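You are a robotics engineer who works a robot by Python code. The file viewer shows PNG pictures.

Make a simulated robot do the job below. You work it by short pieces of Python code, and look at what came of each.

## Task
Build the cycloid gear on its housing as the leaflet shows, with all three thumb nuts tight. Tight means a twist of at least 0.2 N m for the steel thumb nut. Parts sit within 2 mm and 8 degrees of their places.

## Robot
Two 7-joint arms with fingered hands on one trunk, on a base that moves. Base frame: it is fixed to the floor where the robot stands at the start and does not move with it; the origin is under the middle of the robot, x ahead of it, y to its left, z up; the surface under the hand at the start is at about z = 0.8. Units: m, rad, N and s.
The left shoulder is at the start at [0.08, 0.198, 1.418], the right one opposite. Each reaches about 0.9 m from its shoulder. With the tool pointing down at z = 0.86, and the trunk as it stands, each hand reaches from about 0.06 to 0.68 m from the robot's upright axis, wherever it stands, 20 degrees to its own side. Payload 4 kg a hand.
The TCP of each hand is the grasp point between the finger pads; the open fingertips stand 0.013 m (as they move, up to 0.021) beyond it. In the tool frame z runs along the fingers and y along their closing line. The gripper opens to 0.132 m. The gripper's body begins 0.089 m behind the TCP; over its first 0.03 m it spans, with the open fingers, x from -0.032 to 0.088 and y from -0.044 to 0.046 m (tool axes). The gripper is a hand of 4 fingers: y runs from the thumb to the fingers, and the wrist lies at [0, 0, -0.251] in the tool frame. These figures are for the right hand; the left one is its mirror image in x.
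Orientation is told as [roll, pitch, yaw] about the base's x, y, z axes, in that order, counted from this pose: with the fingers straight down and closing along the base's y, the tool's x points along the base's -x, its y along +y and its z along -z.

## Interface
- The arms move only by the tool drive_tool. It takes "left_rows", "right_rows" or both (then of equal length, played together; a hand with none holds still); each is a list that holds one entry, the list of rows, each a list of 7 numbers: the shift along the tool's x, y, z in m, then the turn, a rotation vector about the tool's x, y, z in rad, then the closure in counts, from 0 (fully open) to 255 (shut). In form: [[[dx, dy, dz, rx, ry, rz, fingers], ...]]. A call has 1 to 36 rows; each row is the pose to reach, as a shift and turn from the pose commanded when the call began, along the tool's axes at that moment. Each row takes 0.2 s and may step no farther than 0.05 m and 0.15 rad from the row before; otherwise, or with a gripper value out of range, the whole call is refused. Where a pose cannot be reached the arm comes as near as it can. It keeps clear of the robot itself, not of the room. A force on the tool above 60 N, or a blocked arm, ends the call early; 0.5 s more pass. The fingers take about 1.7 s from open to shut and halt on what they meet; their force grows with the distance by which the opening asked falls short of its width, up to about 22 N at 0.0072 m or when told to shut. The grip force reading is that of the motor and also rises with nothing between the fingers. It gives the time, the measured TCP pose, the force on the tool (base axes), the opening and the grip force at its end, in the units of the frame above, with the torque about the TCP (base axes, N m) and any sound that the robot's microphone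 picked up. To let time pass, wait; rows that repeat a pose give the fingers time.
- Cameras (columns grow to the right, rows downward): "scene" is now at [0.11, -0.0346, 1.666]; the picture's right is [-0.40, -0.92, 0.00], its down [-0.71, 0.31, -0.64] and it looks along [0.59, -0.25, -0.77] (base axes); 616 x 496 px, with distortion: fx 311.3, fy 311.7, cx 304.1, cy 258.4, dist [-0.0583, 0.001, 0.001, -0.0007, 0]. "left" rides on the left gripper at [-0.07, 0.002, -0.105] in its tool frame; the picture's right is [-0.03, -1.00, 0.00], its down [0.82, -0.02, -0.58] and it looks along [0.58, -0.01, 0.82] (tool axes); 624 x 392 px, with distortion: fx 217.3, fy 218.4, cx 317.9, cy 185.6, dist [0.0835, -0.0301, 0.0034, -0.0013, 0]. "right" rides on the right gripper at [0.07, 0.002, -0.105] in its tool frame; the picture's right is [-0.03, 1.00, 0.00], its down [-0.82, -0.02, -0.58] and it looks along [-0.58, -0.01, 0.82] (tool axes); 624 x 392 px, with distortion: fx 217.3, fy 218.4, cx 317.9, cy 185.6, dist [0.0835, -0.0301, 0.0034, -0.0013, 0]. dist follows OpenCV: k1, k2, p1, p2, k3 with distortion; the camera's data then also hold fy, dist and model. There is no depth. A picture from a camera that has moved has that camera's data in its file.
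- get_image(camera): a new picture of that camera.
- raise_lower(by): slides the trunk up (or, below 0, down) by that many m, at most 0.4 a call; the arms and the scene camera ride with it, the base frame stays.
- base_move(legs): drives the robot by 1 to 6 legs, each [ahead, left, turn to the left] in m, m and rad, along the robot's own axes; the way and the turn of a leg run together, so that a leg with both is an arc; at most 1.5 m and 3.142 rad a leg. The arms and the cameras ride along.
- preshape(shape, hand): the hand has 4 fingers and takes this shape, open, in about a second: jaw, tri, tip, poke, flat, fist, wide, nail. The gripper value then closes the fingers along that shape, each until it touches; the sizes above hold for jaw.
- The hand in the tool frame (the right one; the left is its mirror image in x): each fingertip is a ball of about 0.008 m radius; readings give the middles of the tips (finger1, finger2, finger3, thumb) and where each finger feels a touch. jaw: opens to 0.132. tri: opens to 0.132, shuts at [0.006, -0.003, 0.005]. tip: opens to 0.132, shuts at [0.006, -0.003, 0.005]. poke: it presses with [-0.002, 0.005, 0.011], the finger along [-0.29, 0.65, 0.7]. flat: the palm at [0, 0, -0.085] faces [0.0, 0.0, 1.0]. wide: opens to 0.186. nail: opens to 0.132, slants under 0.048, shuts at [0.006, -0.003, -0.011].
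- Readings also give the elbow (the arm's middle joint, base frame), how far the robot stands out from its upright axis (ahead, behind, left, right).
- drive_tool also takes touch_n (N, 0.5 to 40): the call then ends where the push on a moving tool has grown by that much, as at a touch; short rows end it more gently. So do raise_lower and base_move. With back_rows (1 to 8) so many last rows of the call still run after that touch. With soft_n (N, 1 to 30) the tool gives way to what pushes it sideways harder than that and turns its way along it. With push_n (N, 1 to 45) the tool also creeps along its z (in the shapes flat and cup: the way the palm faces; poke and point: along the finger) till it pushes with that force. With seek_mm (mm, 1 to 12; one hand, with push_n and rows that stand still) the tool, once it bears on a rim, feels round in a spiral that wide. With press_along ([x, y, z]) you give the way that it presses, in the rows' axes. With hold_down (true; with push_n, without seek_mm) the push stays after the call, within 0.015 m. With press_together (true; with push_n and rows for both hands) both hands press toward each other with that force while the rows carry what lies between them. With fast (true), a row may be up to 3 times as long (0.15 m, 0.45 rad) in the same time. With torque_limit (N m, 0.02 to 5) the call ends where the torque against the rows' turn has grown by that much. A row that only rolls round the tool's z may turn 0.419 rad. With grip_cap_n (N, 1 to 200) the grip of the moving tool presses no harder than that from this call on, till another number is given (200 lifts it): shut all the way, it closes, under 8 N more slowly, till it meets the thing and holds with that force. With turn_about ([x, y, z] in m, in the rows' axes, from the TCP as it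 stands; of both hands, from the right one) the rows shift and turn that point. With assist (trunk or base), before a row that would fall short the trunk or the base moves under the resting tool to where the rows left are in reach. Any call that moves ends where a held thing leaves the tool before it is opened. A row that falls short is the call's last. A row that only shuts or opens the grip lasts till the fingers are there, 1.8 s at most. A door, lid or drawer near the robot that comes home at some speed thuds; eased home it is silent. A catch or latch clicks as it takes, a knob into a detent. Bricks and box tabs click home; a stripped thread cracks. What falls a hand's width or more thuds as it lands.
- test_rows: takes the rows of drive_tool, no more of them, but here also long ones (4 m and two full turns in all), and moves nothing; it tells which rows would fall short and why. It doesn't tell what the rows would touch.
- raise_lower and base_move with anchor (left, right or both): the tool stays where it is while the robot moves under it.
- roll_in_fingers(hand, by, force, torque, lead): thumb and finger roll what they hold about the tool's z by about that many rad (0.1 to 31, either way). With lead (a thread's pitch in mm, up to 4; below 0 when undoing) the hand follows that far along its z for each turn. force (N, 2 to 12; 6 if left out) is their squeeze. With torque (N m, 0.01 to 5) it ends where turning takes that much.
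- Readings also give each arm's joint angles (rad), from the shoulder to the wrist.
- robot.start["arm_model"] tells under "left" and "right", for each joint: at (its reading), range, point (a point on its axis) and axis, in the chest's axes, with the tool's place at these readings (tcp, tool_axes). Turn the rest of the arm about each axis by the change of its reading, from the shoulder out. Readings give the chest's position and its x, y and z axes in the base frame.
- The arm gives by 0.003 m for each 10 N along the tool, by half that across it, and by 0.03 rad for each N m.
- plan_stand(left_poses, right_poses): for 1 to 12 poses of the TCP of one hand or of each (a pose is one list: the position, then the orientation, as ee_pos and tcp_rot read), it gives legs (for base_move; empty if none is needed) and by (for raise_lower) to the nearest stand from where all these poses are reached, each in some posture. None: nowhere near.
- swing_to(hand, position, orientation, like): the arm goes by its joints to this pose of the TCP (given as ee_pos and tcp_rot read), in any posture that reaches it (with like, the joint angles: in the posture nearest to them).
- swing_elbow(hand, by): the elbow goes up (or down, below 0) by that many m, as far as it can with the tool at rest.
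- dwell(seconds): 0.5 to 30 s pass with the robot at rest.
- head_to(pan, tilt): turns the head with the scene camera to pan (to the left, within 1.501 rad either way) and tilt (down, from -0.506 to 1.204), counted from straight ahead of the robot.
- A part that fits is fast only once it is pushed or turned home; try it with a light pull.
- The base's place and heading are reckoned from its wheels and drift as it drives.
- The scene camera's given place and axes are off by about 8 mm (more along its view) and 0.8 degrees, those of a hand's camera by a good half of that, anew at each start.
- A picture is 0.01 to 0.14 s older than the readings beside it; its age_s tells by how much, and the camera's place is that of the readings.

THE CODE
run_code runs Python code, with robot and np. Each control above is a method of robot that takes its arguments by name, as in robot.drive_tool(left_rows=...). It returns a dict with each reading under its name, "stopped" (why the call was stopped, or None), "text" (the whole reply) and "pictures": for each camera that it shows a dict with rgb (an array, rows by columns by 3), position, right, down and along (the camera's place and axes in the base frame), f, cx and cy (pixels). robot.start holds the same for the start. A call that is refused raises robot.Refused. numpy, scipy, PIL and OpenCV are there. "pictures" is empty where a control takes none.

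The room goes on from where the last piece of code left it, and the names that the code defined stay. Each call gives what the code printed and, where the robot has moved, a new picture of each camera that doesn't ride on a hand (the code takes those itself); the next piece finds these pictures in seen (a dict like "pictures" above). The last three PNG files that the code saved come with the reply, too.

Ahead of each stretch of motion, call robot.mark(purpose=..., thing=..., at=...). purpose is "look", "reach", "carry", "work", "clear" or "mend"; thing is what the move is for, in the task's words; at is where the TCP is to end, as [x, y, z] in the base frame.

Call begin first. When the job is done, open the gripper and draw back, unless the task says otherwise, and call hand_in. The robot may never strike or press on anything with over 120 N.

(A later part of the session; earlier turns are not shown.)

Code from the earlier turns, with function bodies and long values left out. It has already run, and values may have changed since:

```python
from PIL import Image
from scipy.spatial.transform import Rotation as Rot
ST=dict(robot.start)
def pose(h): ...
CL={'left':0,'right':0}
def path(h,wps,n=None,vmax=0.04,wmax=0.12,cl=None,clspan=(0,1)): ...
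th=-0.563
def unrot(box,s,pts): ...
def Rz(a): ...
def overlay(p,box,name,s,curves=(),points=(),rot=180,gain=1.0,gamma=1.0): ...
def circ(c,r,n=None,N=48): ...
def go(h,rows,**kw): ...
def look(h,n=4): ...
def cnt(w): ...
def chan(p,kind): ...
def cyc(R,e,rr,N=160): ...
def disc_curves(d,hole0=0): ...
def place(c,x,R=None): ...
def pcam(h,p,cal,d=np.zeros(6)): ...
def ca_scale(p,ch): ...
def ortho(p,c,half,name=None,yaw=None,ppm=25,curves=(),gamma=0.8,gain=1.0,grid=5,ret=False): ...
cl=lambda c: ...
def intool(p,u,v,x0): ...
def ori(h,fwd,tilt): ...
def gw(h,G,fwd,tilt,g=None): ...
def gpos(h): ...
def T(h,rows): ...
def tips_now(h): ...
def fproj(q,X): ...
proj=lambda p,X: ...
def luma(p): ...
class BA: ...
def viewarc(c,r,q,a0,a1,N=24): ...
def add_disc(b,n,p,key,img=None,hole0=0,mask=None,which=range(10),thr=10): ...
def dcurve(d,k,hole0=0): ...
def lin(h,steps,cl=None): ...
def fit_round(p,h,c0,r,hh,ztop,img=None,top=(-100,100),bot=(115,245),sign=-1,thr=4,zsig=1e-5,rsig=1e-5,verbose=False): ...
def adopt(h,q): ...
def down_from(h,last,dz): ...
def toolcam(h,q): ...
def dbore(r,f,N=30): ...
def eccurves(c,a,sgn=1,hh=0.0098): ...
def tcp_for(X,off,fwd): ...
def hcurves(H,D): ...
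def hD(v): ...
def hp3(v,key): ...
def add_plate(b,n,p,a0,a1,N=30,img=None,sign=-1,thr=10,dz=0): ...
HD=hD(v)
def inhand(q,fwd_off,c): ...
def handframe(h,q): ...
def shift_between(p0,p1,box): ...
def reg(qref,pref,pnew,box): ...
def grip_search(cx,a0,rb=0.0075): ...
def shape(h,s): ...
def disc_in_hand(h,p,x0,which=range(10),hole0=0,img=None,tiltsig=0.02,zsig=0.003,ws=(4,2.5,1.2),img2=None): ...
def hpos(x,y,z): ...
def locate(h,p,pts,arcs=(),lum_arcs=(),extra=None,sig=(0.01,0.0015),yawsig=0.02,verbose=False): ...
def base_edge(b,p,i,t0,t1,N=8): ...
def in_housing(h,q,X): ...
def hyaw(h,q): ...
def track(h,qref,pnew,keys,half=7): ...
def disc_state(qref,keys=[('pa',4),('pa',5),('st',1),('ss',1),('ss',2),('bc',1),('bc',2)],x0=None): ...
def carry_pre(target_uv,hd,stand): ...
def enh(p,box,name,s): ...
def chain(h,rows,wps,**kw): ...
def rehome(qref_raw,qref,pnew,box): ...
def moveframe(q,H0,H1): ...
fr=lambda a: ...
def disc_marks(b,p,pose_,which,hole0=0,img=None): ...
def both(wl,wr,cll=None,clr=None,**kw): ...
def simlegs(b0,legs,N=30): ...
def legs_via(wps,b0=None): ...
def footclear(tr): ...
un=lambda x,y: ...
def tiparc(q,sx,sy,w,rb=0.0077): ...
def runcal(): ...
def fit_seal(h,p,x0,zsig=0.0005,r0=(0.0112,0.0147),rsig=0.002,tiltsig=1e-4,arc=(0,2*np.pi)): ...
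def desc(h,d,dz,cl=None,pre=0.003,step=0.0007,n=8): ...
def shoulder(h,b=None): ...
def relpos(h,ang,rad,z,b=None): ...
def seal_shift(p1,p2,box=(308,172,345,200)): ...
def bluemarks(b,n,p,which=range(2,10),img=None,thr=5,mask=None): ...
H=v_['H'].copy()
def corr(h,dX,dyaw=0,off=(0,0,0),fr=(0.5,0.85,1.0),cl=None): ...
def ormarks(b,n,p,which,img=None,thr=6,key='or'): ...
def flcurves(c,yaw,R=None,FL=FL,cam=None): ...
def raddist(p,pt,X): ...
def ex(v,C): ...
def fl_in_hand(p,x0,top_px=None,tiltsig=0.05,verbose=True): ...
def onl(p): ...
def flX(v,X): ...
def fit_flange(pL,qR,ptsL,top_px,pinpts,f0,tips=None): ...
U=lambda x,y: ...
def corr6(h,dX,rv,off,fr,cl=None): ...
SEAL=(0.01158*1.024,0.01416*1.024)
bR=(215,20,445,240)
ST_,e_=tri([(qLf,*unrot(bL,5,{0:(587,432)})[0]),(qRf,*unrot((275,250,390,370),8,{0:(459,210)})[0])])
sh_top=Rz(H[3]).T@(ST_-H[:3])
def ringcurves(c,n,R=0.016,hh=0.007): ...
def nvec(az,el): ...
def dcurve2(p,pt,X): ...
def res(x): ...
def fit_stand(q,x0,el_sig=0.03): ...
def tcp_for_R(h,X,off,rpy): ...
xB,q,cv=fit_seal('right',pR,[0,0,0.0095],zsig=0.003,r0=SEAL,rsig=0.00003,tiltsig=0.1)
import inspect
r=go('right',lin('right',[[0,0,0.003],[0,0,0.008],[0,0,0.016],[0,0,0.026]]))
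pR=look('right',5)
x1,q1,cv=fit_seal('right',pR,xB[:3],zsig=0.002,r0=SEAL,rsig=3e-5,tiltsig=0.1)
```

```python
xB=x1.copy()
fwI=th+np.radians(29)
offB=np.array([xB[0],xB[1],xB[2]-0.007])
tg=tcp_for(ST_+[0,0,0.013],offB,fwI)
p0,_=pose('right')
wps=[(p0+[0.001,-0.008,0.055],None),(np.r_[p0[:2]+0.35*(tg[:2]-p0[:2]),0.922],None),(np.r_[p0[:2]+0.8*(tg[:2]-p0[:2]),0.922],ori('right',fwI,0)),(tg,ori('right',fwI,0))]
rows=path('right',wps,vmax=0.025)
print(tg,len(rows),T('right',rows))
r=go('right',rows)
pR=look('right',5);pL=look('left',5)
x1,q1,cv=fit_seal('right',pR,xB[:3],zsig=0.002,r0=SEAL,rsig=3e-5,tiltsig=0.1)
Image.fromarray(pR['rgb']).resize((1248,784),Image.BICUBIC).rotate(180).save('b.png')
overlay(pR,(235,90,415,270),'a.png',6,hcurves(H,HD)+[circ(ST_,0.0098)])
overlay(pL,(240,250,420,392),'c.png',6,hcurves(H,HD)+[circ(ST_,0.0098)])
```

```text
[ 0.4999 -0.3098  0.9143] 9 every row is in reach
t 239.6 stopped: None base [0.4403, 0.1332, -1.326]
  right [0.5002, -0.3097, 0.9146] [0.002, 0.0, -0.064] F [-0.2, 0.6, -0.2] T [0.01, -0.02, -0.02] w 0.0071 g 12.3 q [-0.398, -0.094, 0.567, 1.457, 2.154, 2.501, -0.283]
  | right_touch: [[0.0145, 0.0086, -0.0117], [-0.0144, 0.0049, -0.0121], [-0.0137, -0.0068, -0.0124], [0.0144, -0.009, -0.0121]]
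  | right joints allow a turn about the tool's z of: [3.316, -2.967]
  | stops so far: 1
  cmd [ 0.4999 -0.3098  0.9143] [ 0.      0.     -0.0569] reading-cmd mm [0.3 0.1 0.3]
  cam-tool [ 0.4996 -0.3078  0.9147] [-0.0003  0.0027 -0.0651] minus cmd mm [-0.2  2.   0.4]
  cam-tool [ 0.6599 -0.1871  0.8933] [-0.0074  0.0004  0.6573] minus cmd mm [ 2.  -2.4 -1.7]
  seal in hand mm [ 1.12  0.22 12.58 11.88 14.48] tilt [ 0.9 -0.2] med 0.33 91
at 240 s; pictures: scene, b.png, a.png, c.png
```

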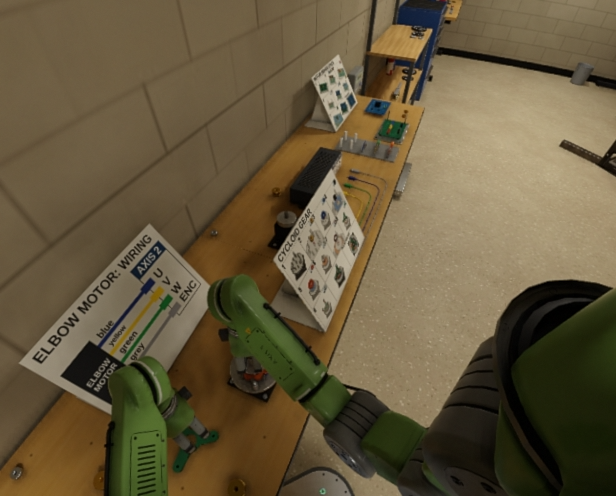

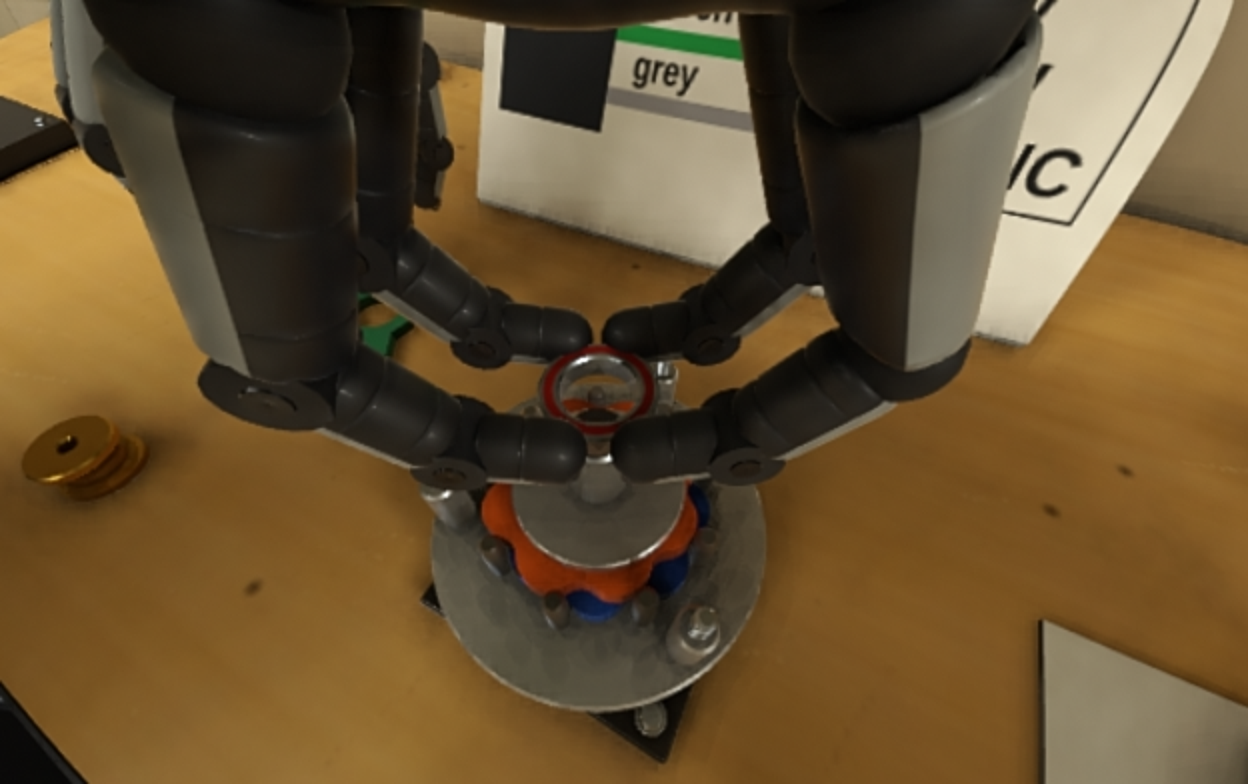

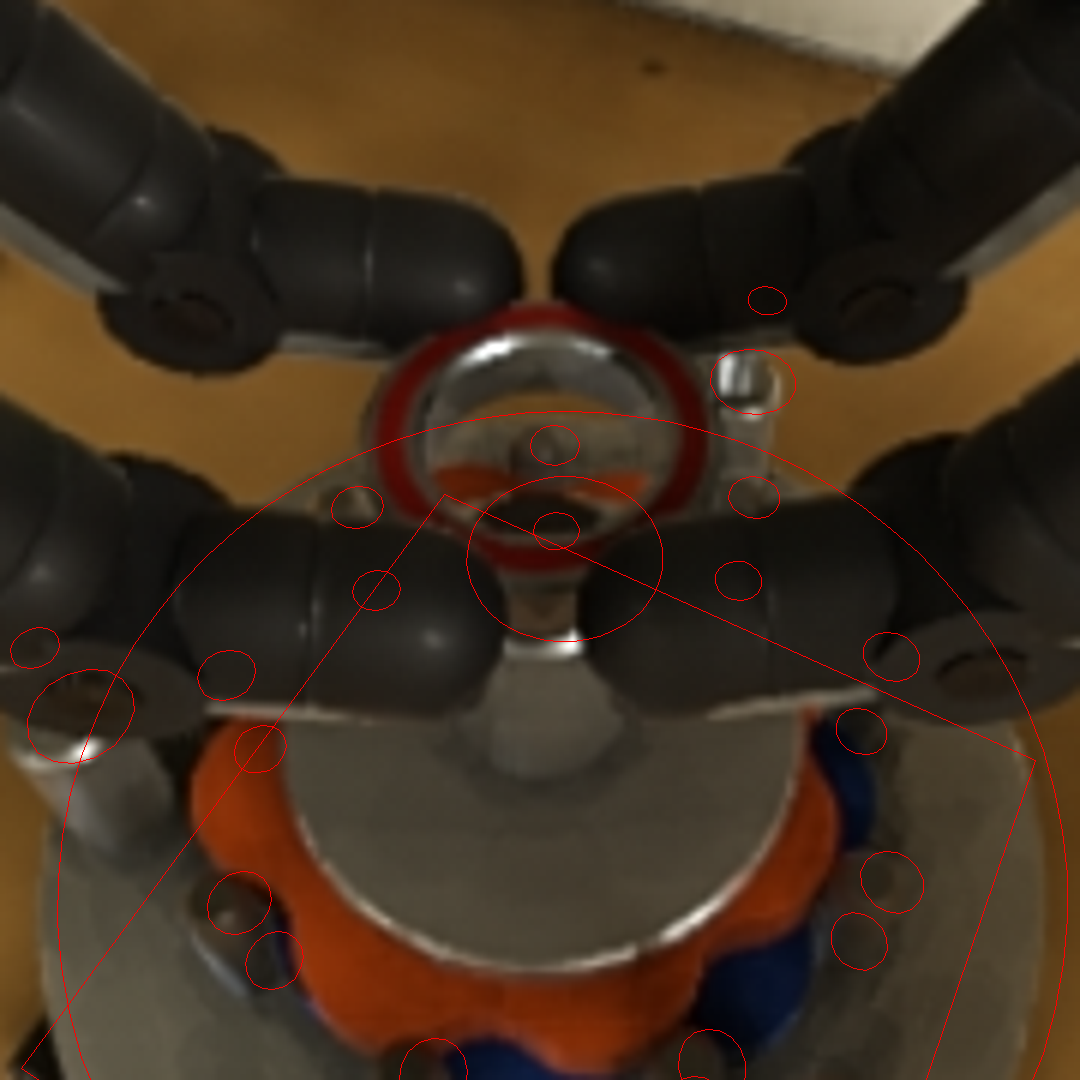

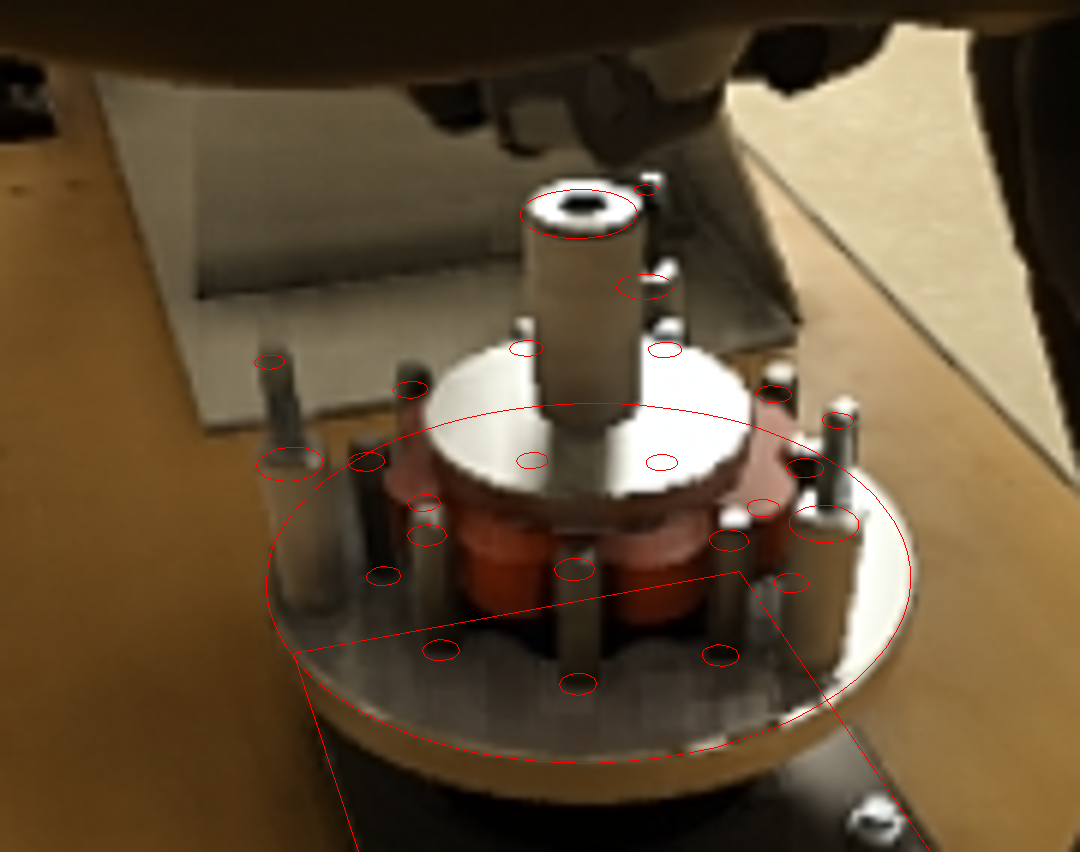

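```python
xB=x1.copy()
overlay(pR,bR,'a.png',5,[],gamma=0.7)
print(bR,HD)
for k in [('pa',i) for i in range(9)]+[('ss',i) for i in range(3)]+[('st',i) for i in range(3)]+[('bc',i) for i in range(4)]:
    u=proj(pR,hp3({'H':H},k))[0];print(k,((bR[2]-u[0]-.5)*5).round(),((bR[3]-u[1]-.5)*5).round())
```

```text
(215, 20, 445, 240) {'R': np.float64(0.041999973246169484), 'hp': np.float64(0.02124349442427353), 'hc': np.float64(0.024216372461461976), 'Rs': np.float64(0.05612174224006152), 'hs': np.float64(0.04200686266457992), 'hsh': np.float64(0.026163931730821346), 'b': np.float64(0.059381163305476985), 'hb': np.float64(0.04346762788773257), 'Rp': np.float64(0.06561052257789547), 'hpa': np.float64(0.023901461375397736)}
('pa', 0) 897.0 578.0
('pa', 1) 897.0 388.0
('pa', 2) 781.0 255.0
('pa', 3) 612.0 211.0
('pa', 4) 445.0 263.0
('pa', 5) 335.0 404.0
('pa', 6) 346.0 595.0
('pa', 7) 509.0 741.0
('pa', 8) 745.0 732.0
('ss', 0) 778.0 168.0
('ss', 1) 217.0 446.0
('ss', 2) 874.0 811.0
('st', 0) 789.0 101.0
('st', 1) 179.0 390.0
('st', 2) 901.0 782.0
('bc', 0) 1013.0 484.0
('bc', 1) 520.0 262.0
('bc', 2) 168.0 740.0
('bc', 3) 785.0 1152.0
at 240 s; pictures: a.png
```

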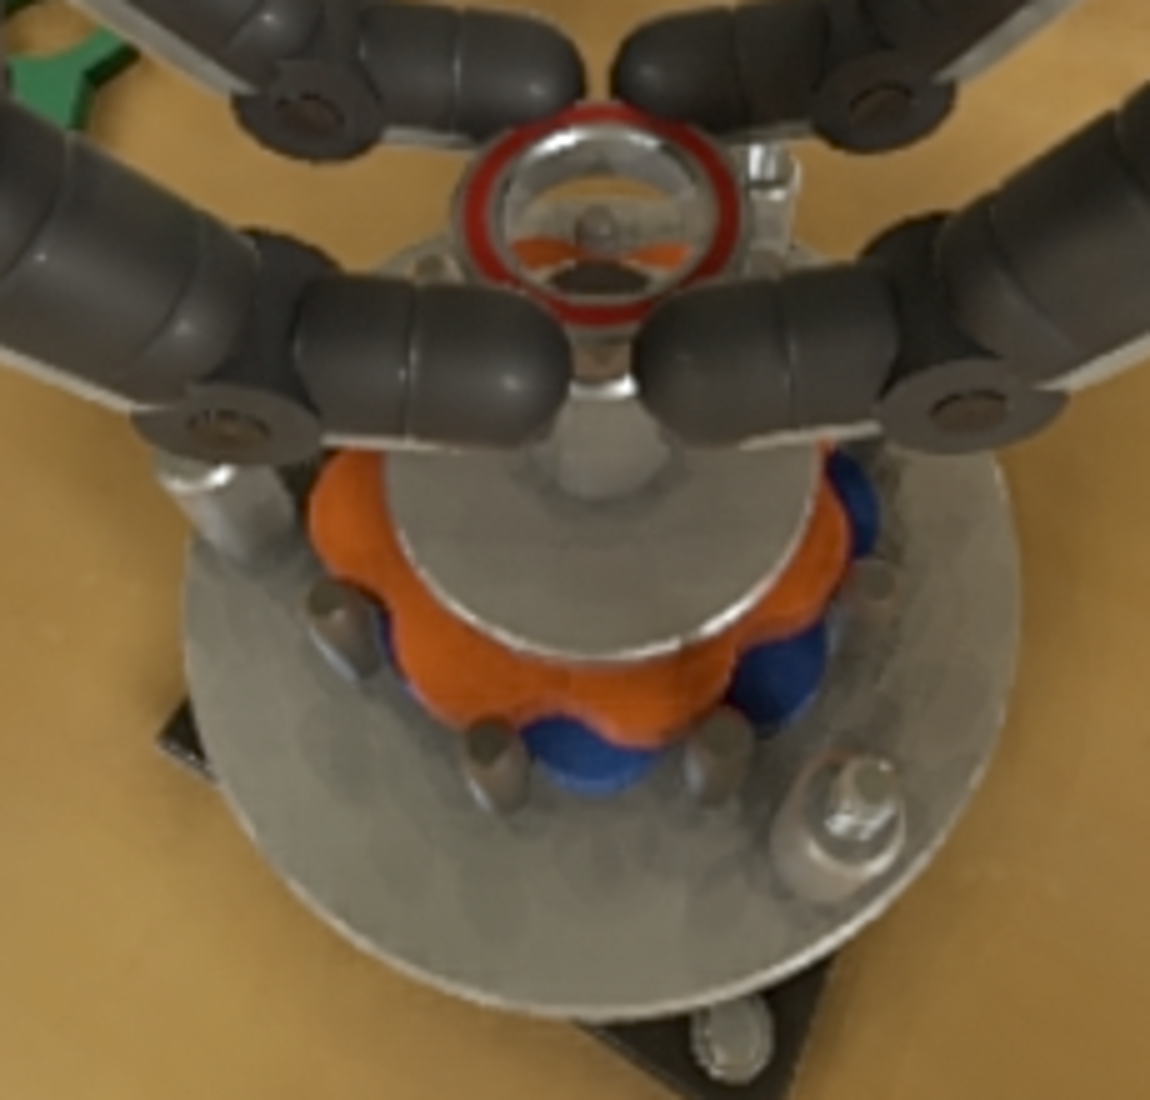

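```python
pts=unrot(bR,5,{('pa',0):(877,581),('pa',3):(595,219),('pa',4):(431,268),('pa',6):(326,601),('pa',7):(488,743),('pa',8):(722,733),('st',2):(872,779)})
qR=locate('right',pR,pts,arcs=[(92,150),(185,262)],yawsig=0.01)
offB=np.array([xB[0],xB[1],xB[2]-0.007])
bb=in_housing('right',qR,offB);print('bearing bottom in housing mm',(bb*1000).round(2),'shaft',sh_top)
M=Rz(H[3]).T@handframe('right',qR);print('hand tilt',np.degrees(Rot.from_matrix(M).as_rotvec()))
cb=qR['t']+handframe('right',qR)@(offB+[0,0,0.0035])
overlay(qR,(285,150,375,235),'a.png',12,[circ(ST_,0.0098),(circ(ST_,0.0085),(0,255,0)),(circ(hpos(sh_top[0],sh_top[1],0.026),0.0098),(0,255,0))]+[(circ(cb+[0,0,0.0035],0.0102),(0,255,255))],gamma=0.7)
overlay(qR,bR,'b.png',5,hcurves(H,HD)+[(circ(hpos(sh_top[0],sh_top[1],0.026),0.031),(0,255,0))],gamma=0.7)
overlay(pL,(290,300,375,392),'c.png',12,[],gamma=0.6)
```

```text
located: d mm [-0.1 -2.7  0.9  0.4 -1.4 -1.6] sd [0.12 0.12 0.25 1.41 1.42 2.54] pt res [ 0.3 -0.  -0.5  1.5  0.9 -0.1 -0.2  0.6 -0.2 -0.8 -0.7 -1.4 -0.8 -1.7]
bearing bottom in housing mm [ 1.16  0.58 71.11] shaft [0.0002 0.0006 0.0565]
hand tilt [-0.0767 -0.0062 29.5528]
at 240 s; pictures: a.png, b.png, c.png
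```

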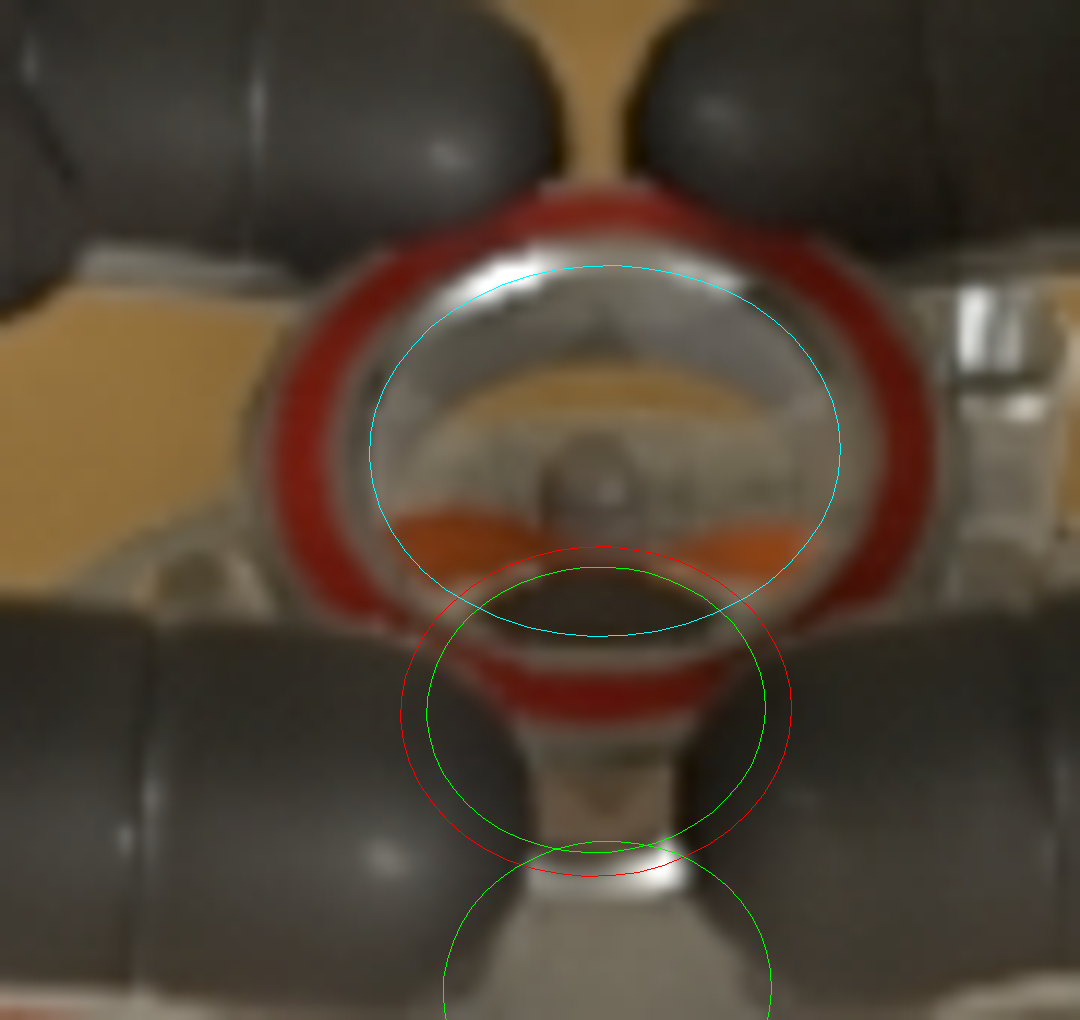

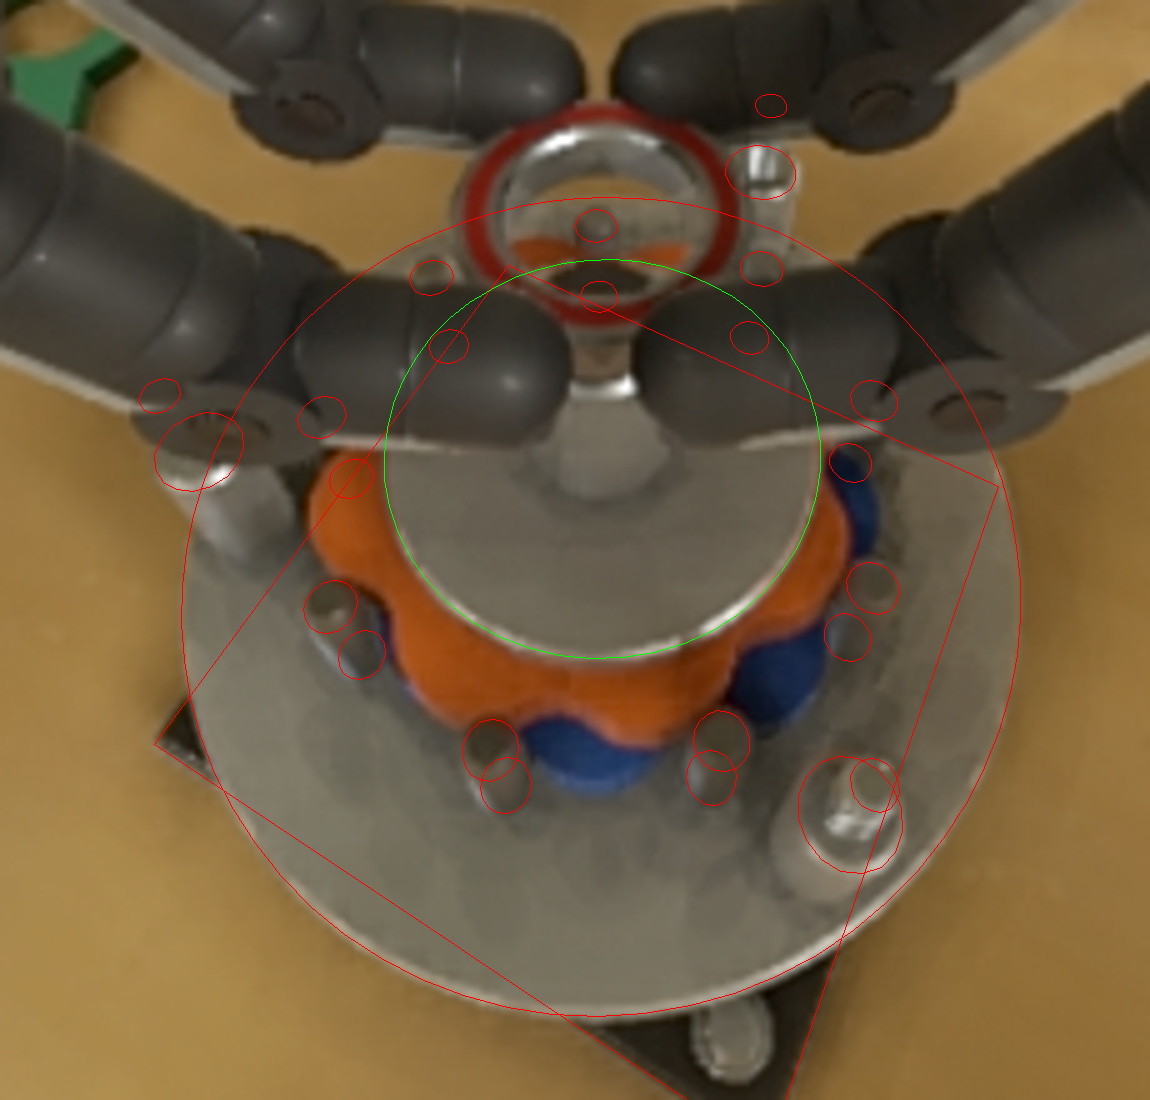

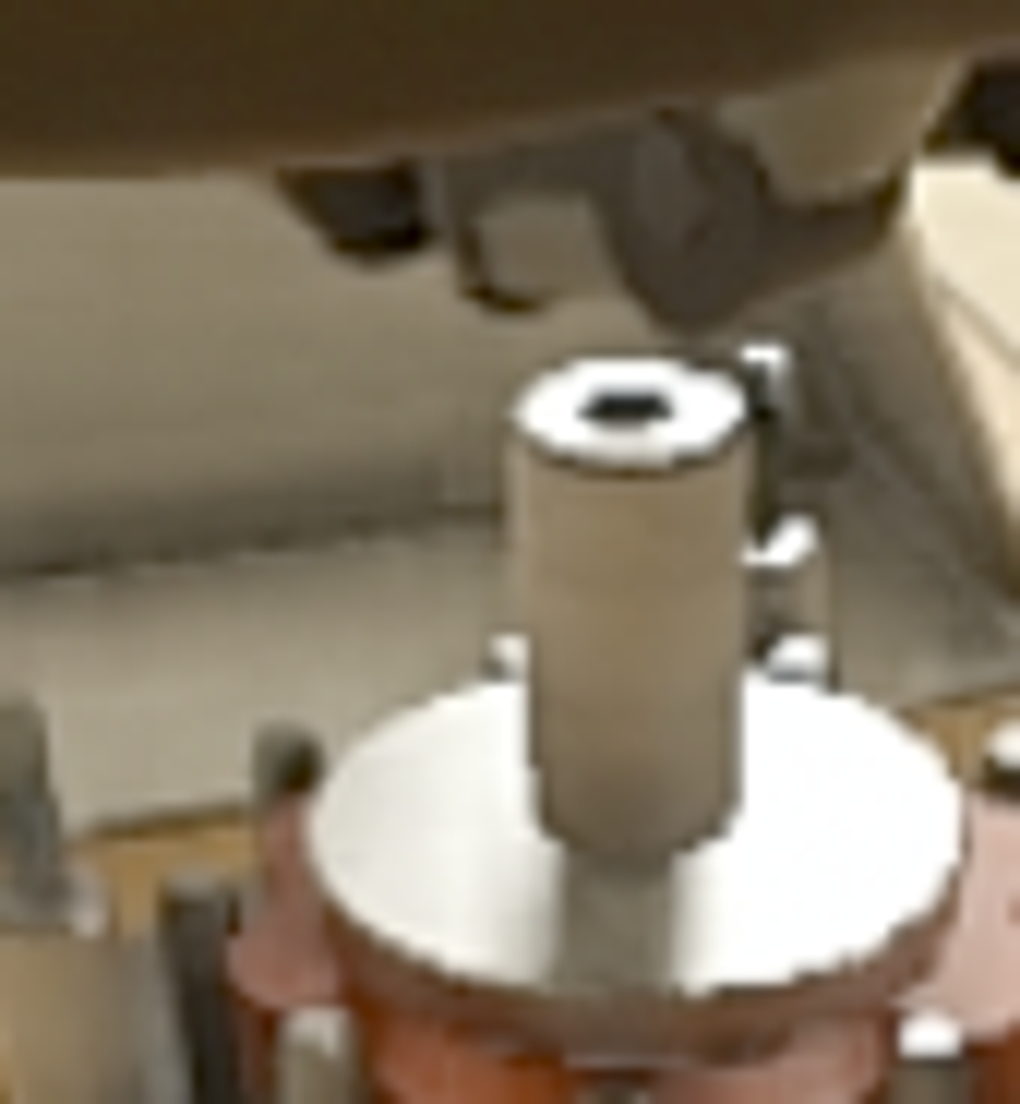

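```python
qRref=qR
d=np.array(sh_top)-bb
r=go('right',corr('right',[d[0],d[1],-0.011],fr=((0.6,0.35),(0.9,0.7),(1,0.92),(1,1))),touch_n=2)
def bearing_meas(qref,keys=(('pa',0),('pa',6),('pa',7),('pa',8),('st',2)),arcs=[(92,150),(185,262)]):
    global pR,xB,offB,qR,bb,pL
    pR=look('right',6)
    xB,q1,cv=fit_seal('right',pR,xB[:3],zsig=0.001,r0=SEAL,rsig=3e-5,tiltsig=0.1)
    q0=locate('right',pR,{},arcs=arcs,sig=(0.004,0.0015),yawsig=0.002) if False else None
    pts=track('right',qref,pR,list(keys));print(list(pts))
    qR=locate('right',pR,pts,arcs=arcs,yawsig=0.01)
    offB=np.array([xB[0],xB[1],xB[2]-0.007]);bb=in_housing('right',qR,offB);print('bearing bottom in housing mm',(bb*1000).round(2))
    cb=qR['t']+handframe('right',qR)@(offB+[0,0,0.0035])
    overlay(qR,(285,150,375,235),'a.png',12,[(circ(ST_,0.0085),(0,255,0)),(circ(ST_-[0,0,0.0012],0.0098),(255,0,0))]+[(circ(cb+[0,0,0.0035],0.0102),(0,255,255)),(circ(cb-[0,0,0.0035],0.0102),(255,255,0))],gamma=0.7)
    overlay(qR,bR,'b.png',5,hcurves(H,HD)+[(circ(hpos(sh_top[0],sh_top[1],0.026),0.031),(0,255,0))],gamma=0.7)
    pL=look('left',5);overlay(pL,(290,300,375,392),'c.png',12,[],gamma=0.6)
bearing_meas(qRref)
```

```text
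t 240.8 stopped: None base [0.4403, 0.1332, -1.326]
  right [0.5016, -0.3094, 0.9039] [0.001, 0.0, -0.064] F [-0.5, -0.2, -0.5] T [0.03, -0.03, -0.02] w 0.0071 g 11.9 q [-0.4, -0.082, 0.524, 1.461, 2.196, 2.445, -0.239]
  | right_touch: [[0.014, 0.0073, -0.0123], [-0.0144, 0.0045, -0.0123], [-0.0138, -0.0069, -0.0123], [0.0138, -0.0085, -0.0123]]
  | right joints allow a turn about the tool's z of: [3.316, -2.967]
  | stops so far: 1
  cmd [ 0.5004 -0.3089  0.9033] [ 0.      0.     -0.0569] reading-cmd mm [ 1.2 -0.5  0.6]
  cam-tool [ 0.4998 -0.309   0.9019] [-0.0006  0.0035 -0.0654] minus cmd mm [-0.6 -0.1 -1.4]
  seal in hand mm [ 1.14  0.41 12.38 11.88 14.48] tilt [ 1.  -0.2] med 0.29 91
[('pa', 0), ('pa', 6), ('pa', 7), ('pa', 8), ('st', 2)]
  located: d mm [-0.3 -1.   2.2 -0.1 -0.3 -4.8] sd [0.1  0.11 0.25 1.41 1.45 2.89] pt res [-0.2 -0.4 -0.   0.2  0.2 -1.   0.4  0.6 -0.3 -0.3]
bearing bottom in housing mm [ 0.66  0.51 59.37]
  cam-tool [ 0.66   -0.1873  0.8933] [-0.0072  0.0003  0.6574] minus cmd mm [ 2.  -2.6 -1.7]
at 241 s; pictures: scene, a.png, b.png, c.png
```

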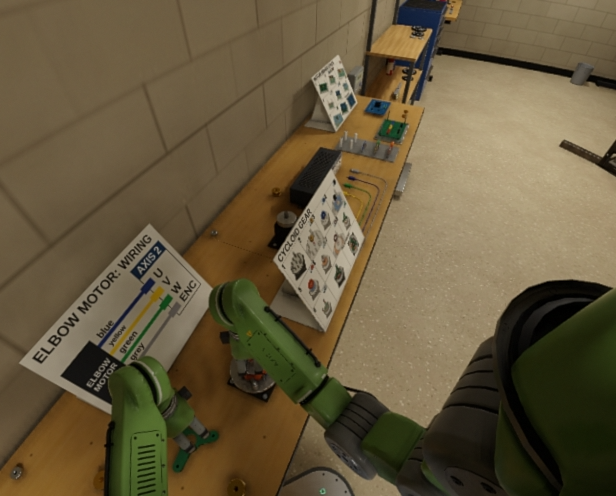

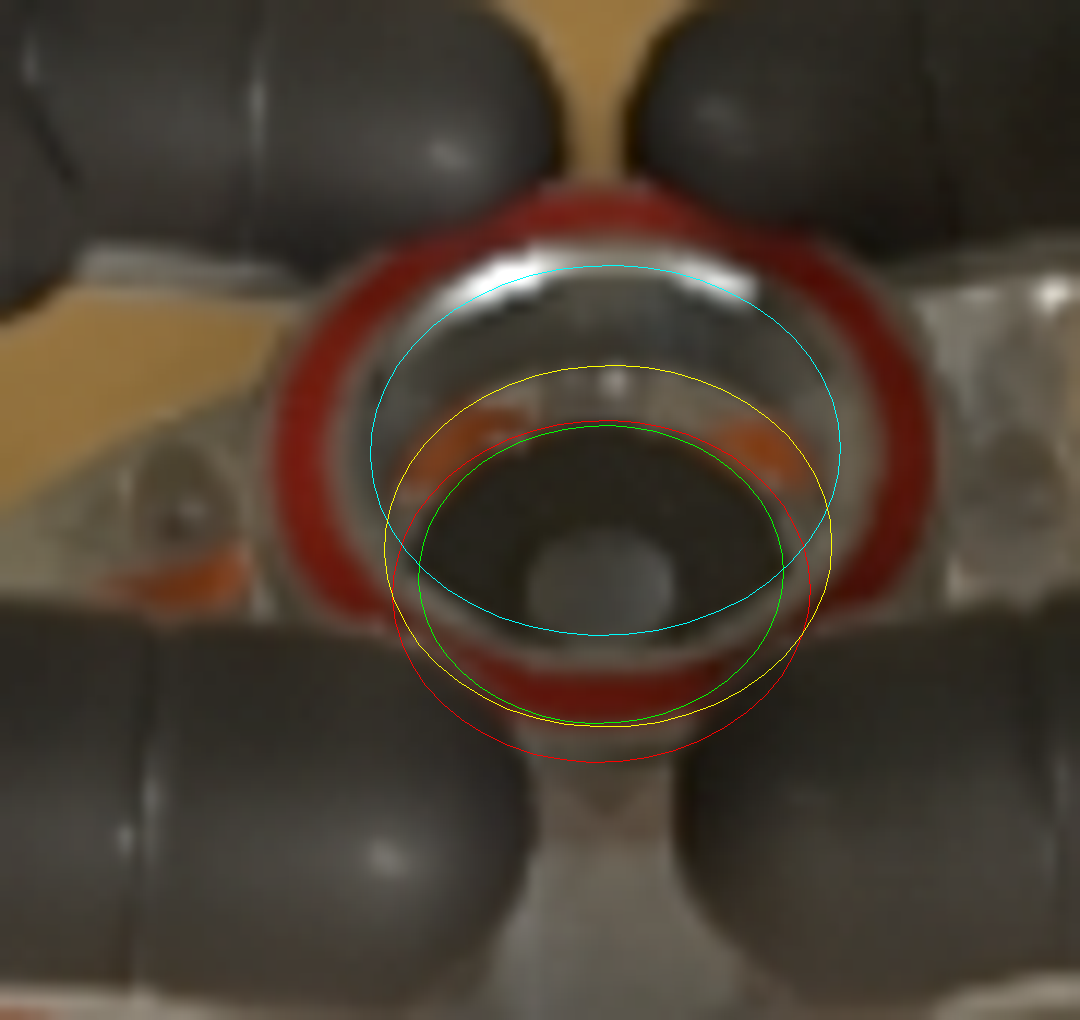

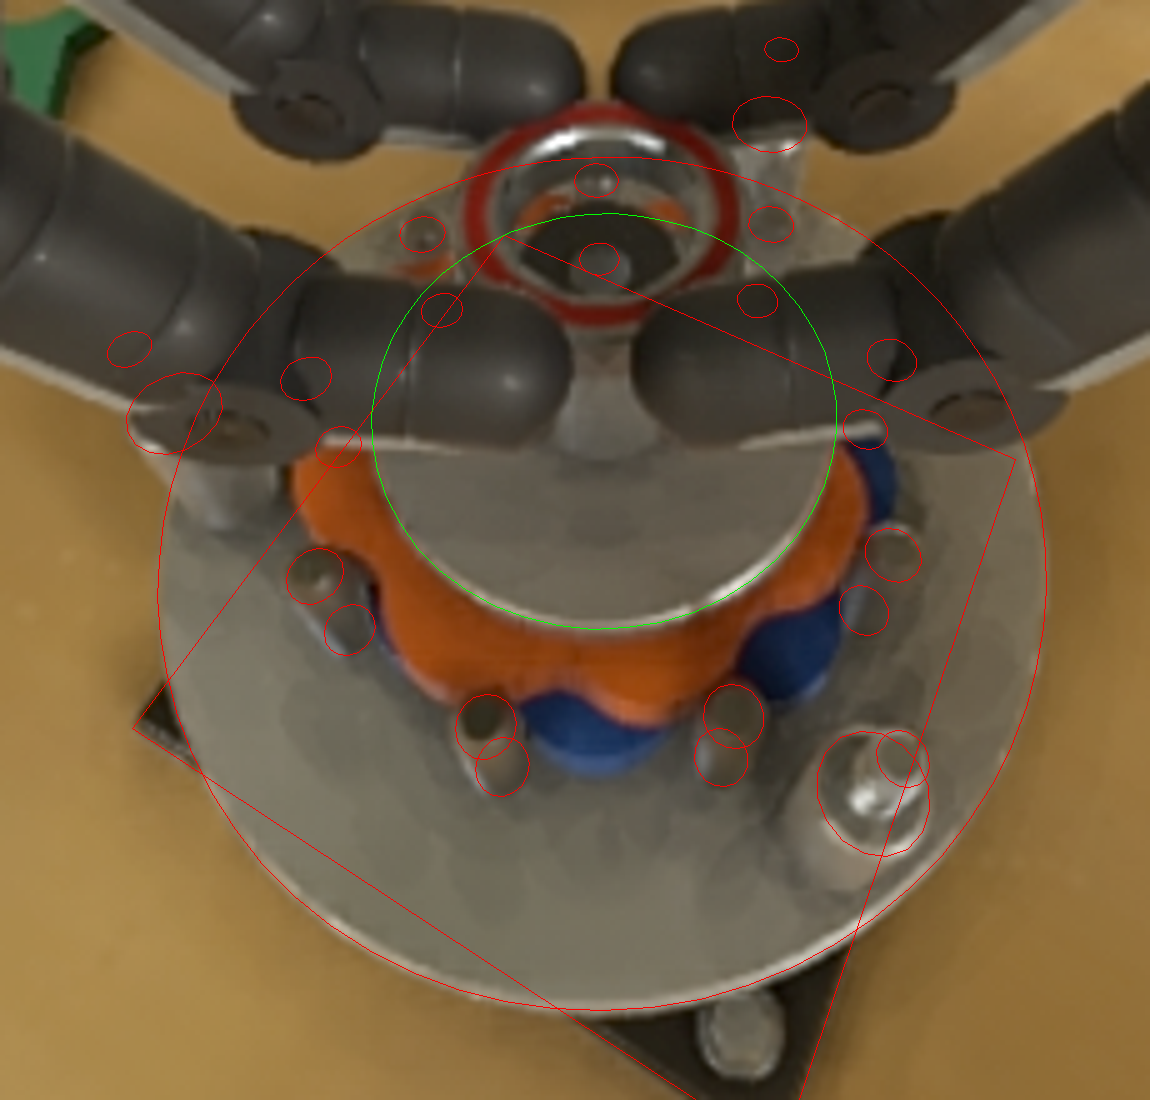

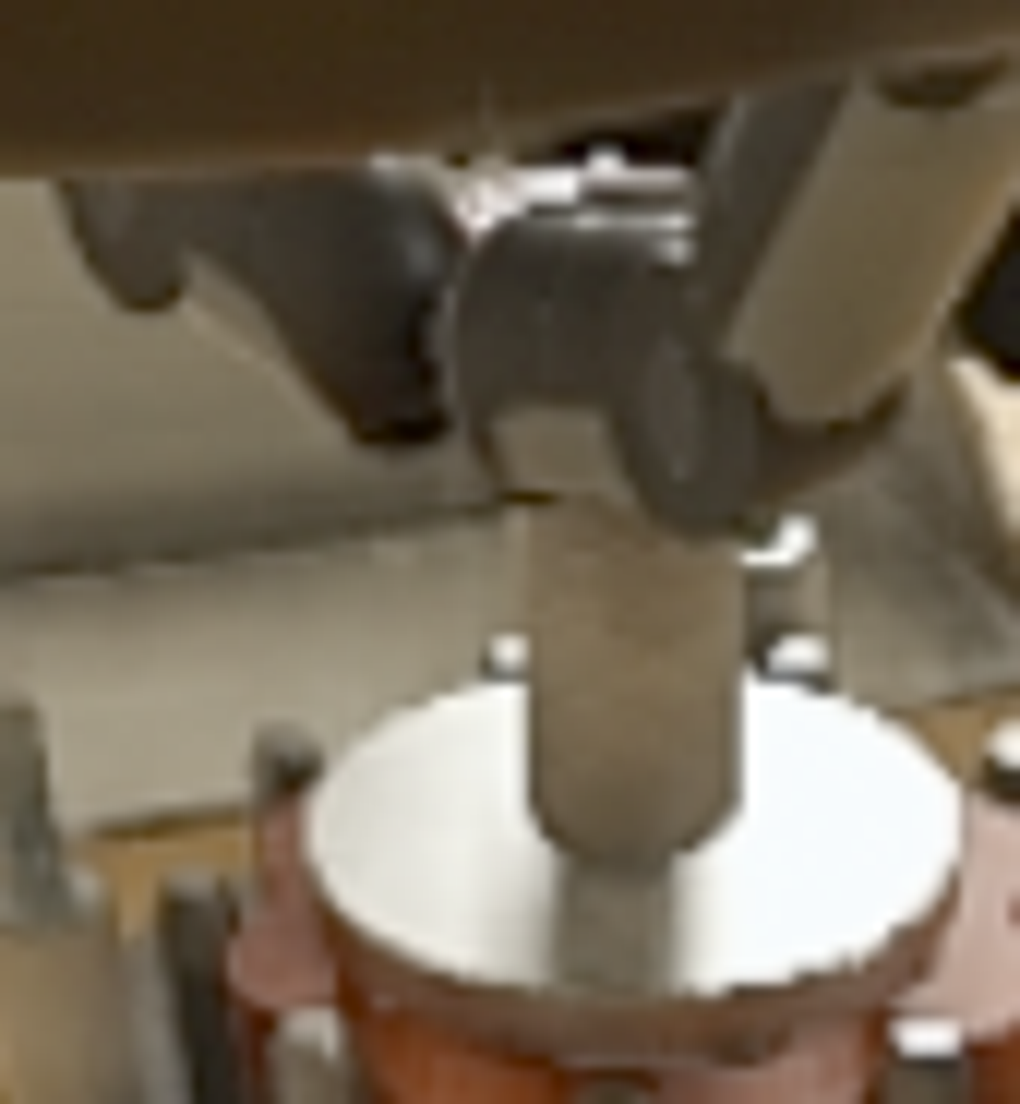

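```python
robot.mark(purpose="carry",thing="bearing",at=[float(ST_[0]),float(ST_[1]),0.870])
d=np.array(sh_top)-bb;d[2]=0
dz=[0.0007,0.0014,0.0021,0.0028,0.0035,0.0042,0.005,0.006,0.007,0.0085,0.010]
rows=corr6('right',d,[0,0,0],(0,0,0),[(min(1,0.6+0.4*i),z) for i,z in enumerate(dz)])
r=go('right',rows,touch_n=2)
bearing_meas(qR,keys=(('pa',0),('pa',6),('pa',7),('pa',8),('st',2)))
```

```text
t 243.9 stopped: stopped in row 11 (right hand): the force on the tool changed by as much as was asked; the commanded pose now lies on the row's line, as far along as the tool got base [0.4403, 0.1332, -1.326]
  right [0.5004, -0.3085, 0.894] [0.001, 0.0, -0.064] F [-1.9, 1.1, 0.6] T [-0.05, -0.03, -0.02] w 0.0003 g 9.0 q [-0.401, -0.072, 0.49, 1.459, 2.231, 2.396, -0.202]
  | right joints allow a turn about the tool's z of: [3.316, -2.967]
  | stops so far: 1
  | stopped in row 11 (right hand): the force on the tool changed by as much as was asked; the commanded pose now lies on the row's line, as far along as the tool got
  cam-tool [ 0.5004 -0.309   0.893 ] [-0.0001  0.004  -0.0661] minus cmd mm [-0.  -0.5 -1. ]
  seal in hand mm [ 1.62  1.17 12.36 11.87 14.49] tilt [-2.8  1.6] med 0.34 56
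[('pa', 0), ('pa', 6), ('pa', 7), ('pa', 8), ('st', 2)]
  located: d mm [ 0.1 -0.2  1.7 -0.1 -0.5 -3.6] sd [0.09 0.1  0.23 1.39 1.45 2.76] pt res [-1.2 -0.3  0.3 -1.  -0.6  0.3  0.9  0.4  0.5 -0.8]
bearing bottom in housing mm [-0.41  1.75 49.95]
  cam-tool [ 0.6597 -0.1872  0.8934] [-0.0075  0.0002  0.6573] minus cmd mm [ 1.7 -2.5 -1.6]
at 244 s; pictures: scene, a.png, b.png, c.png
```

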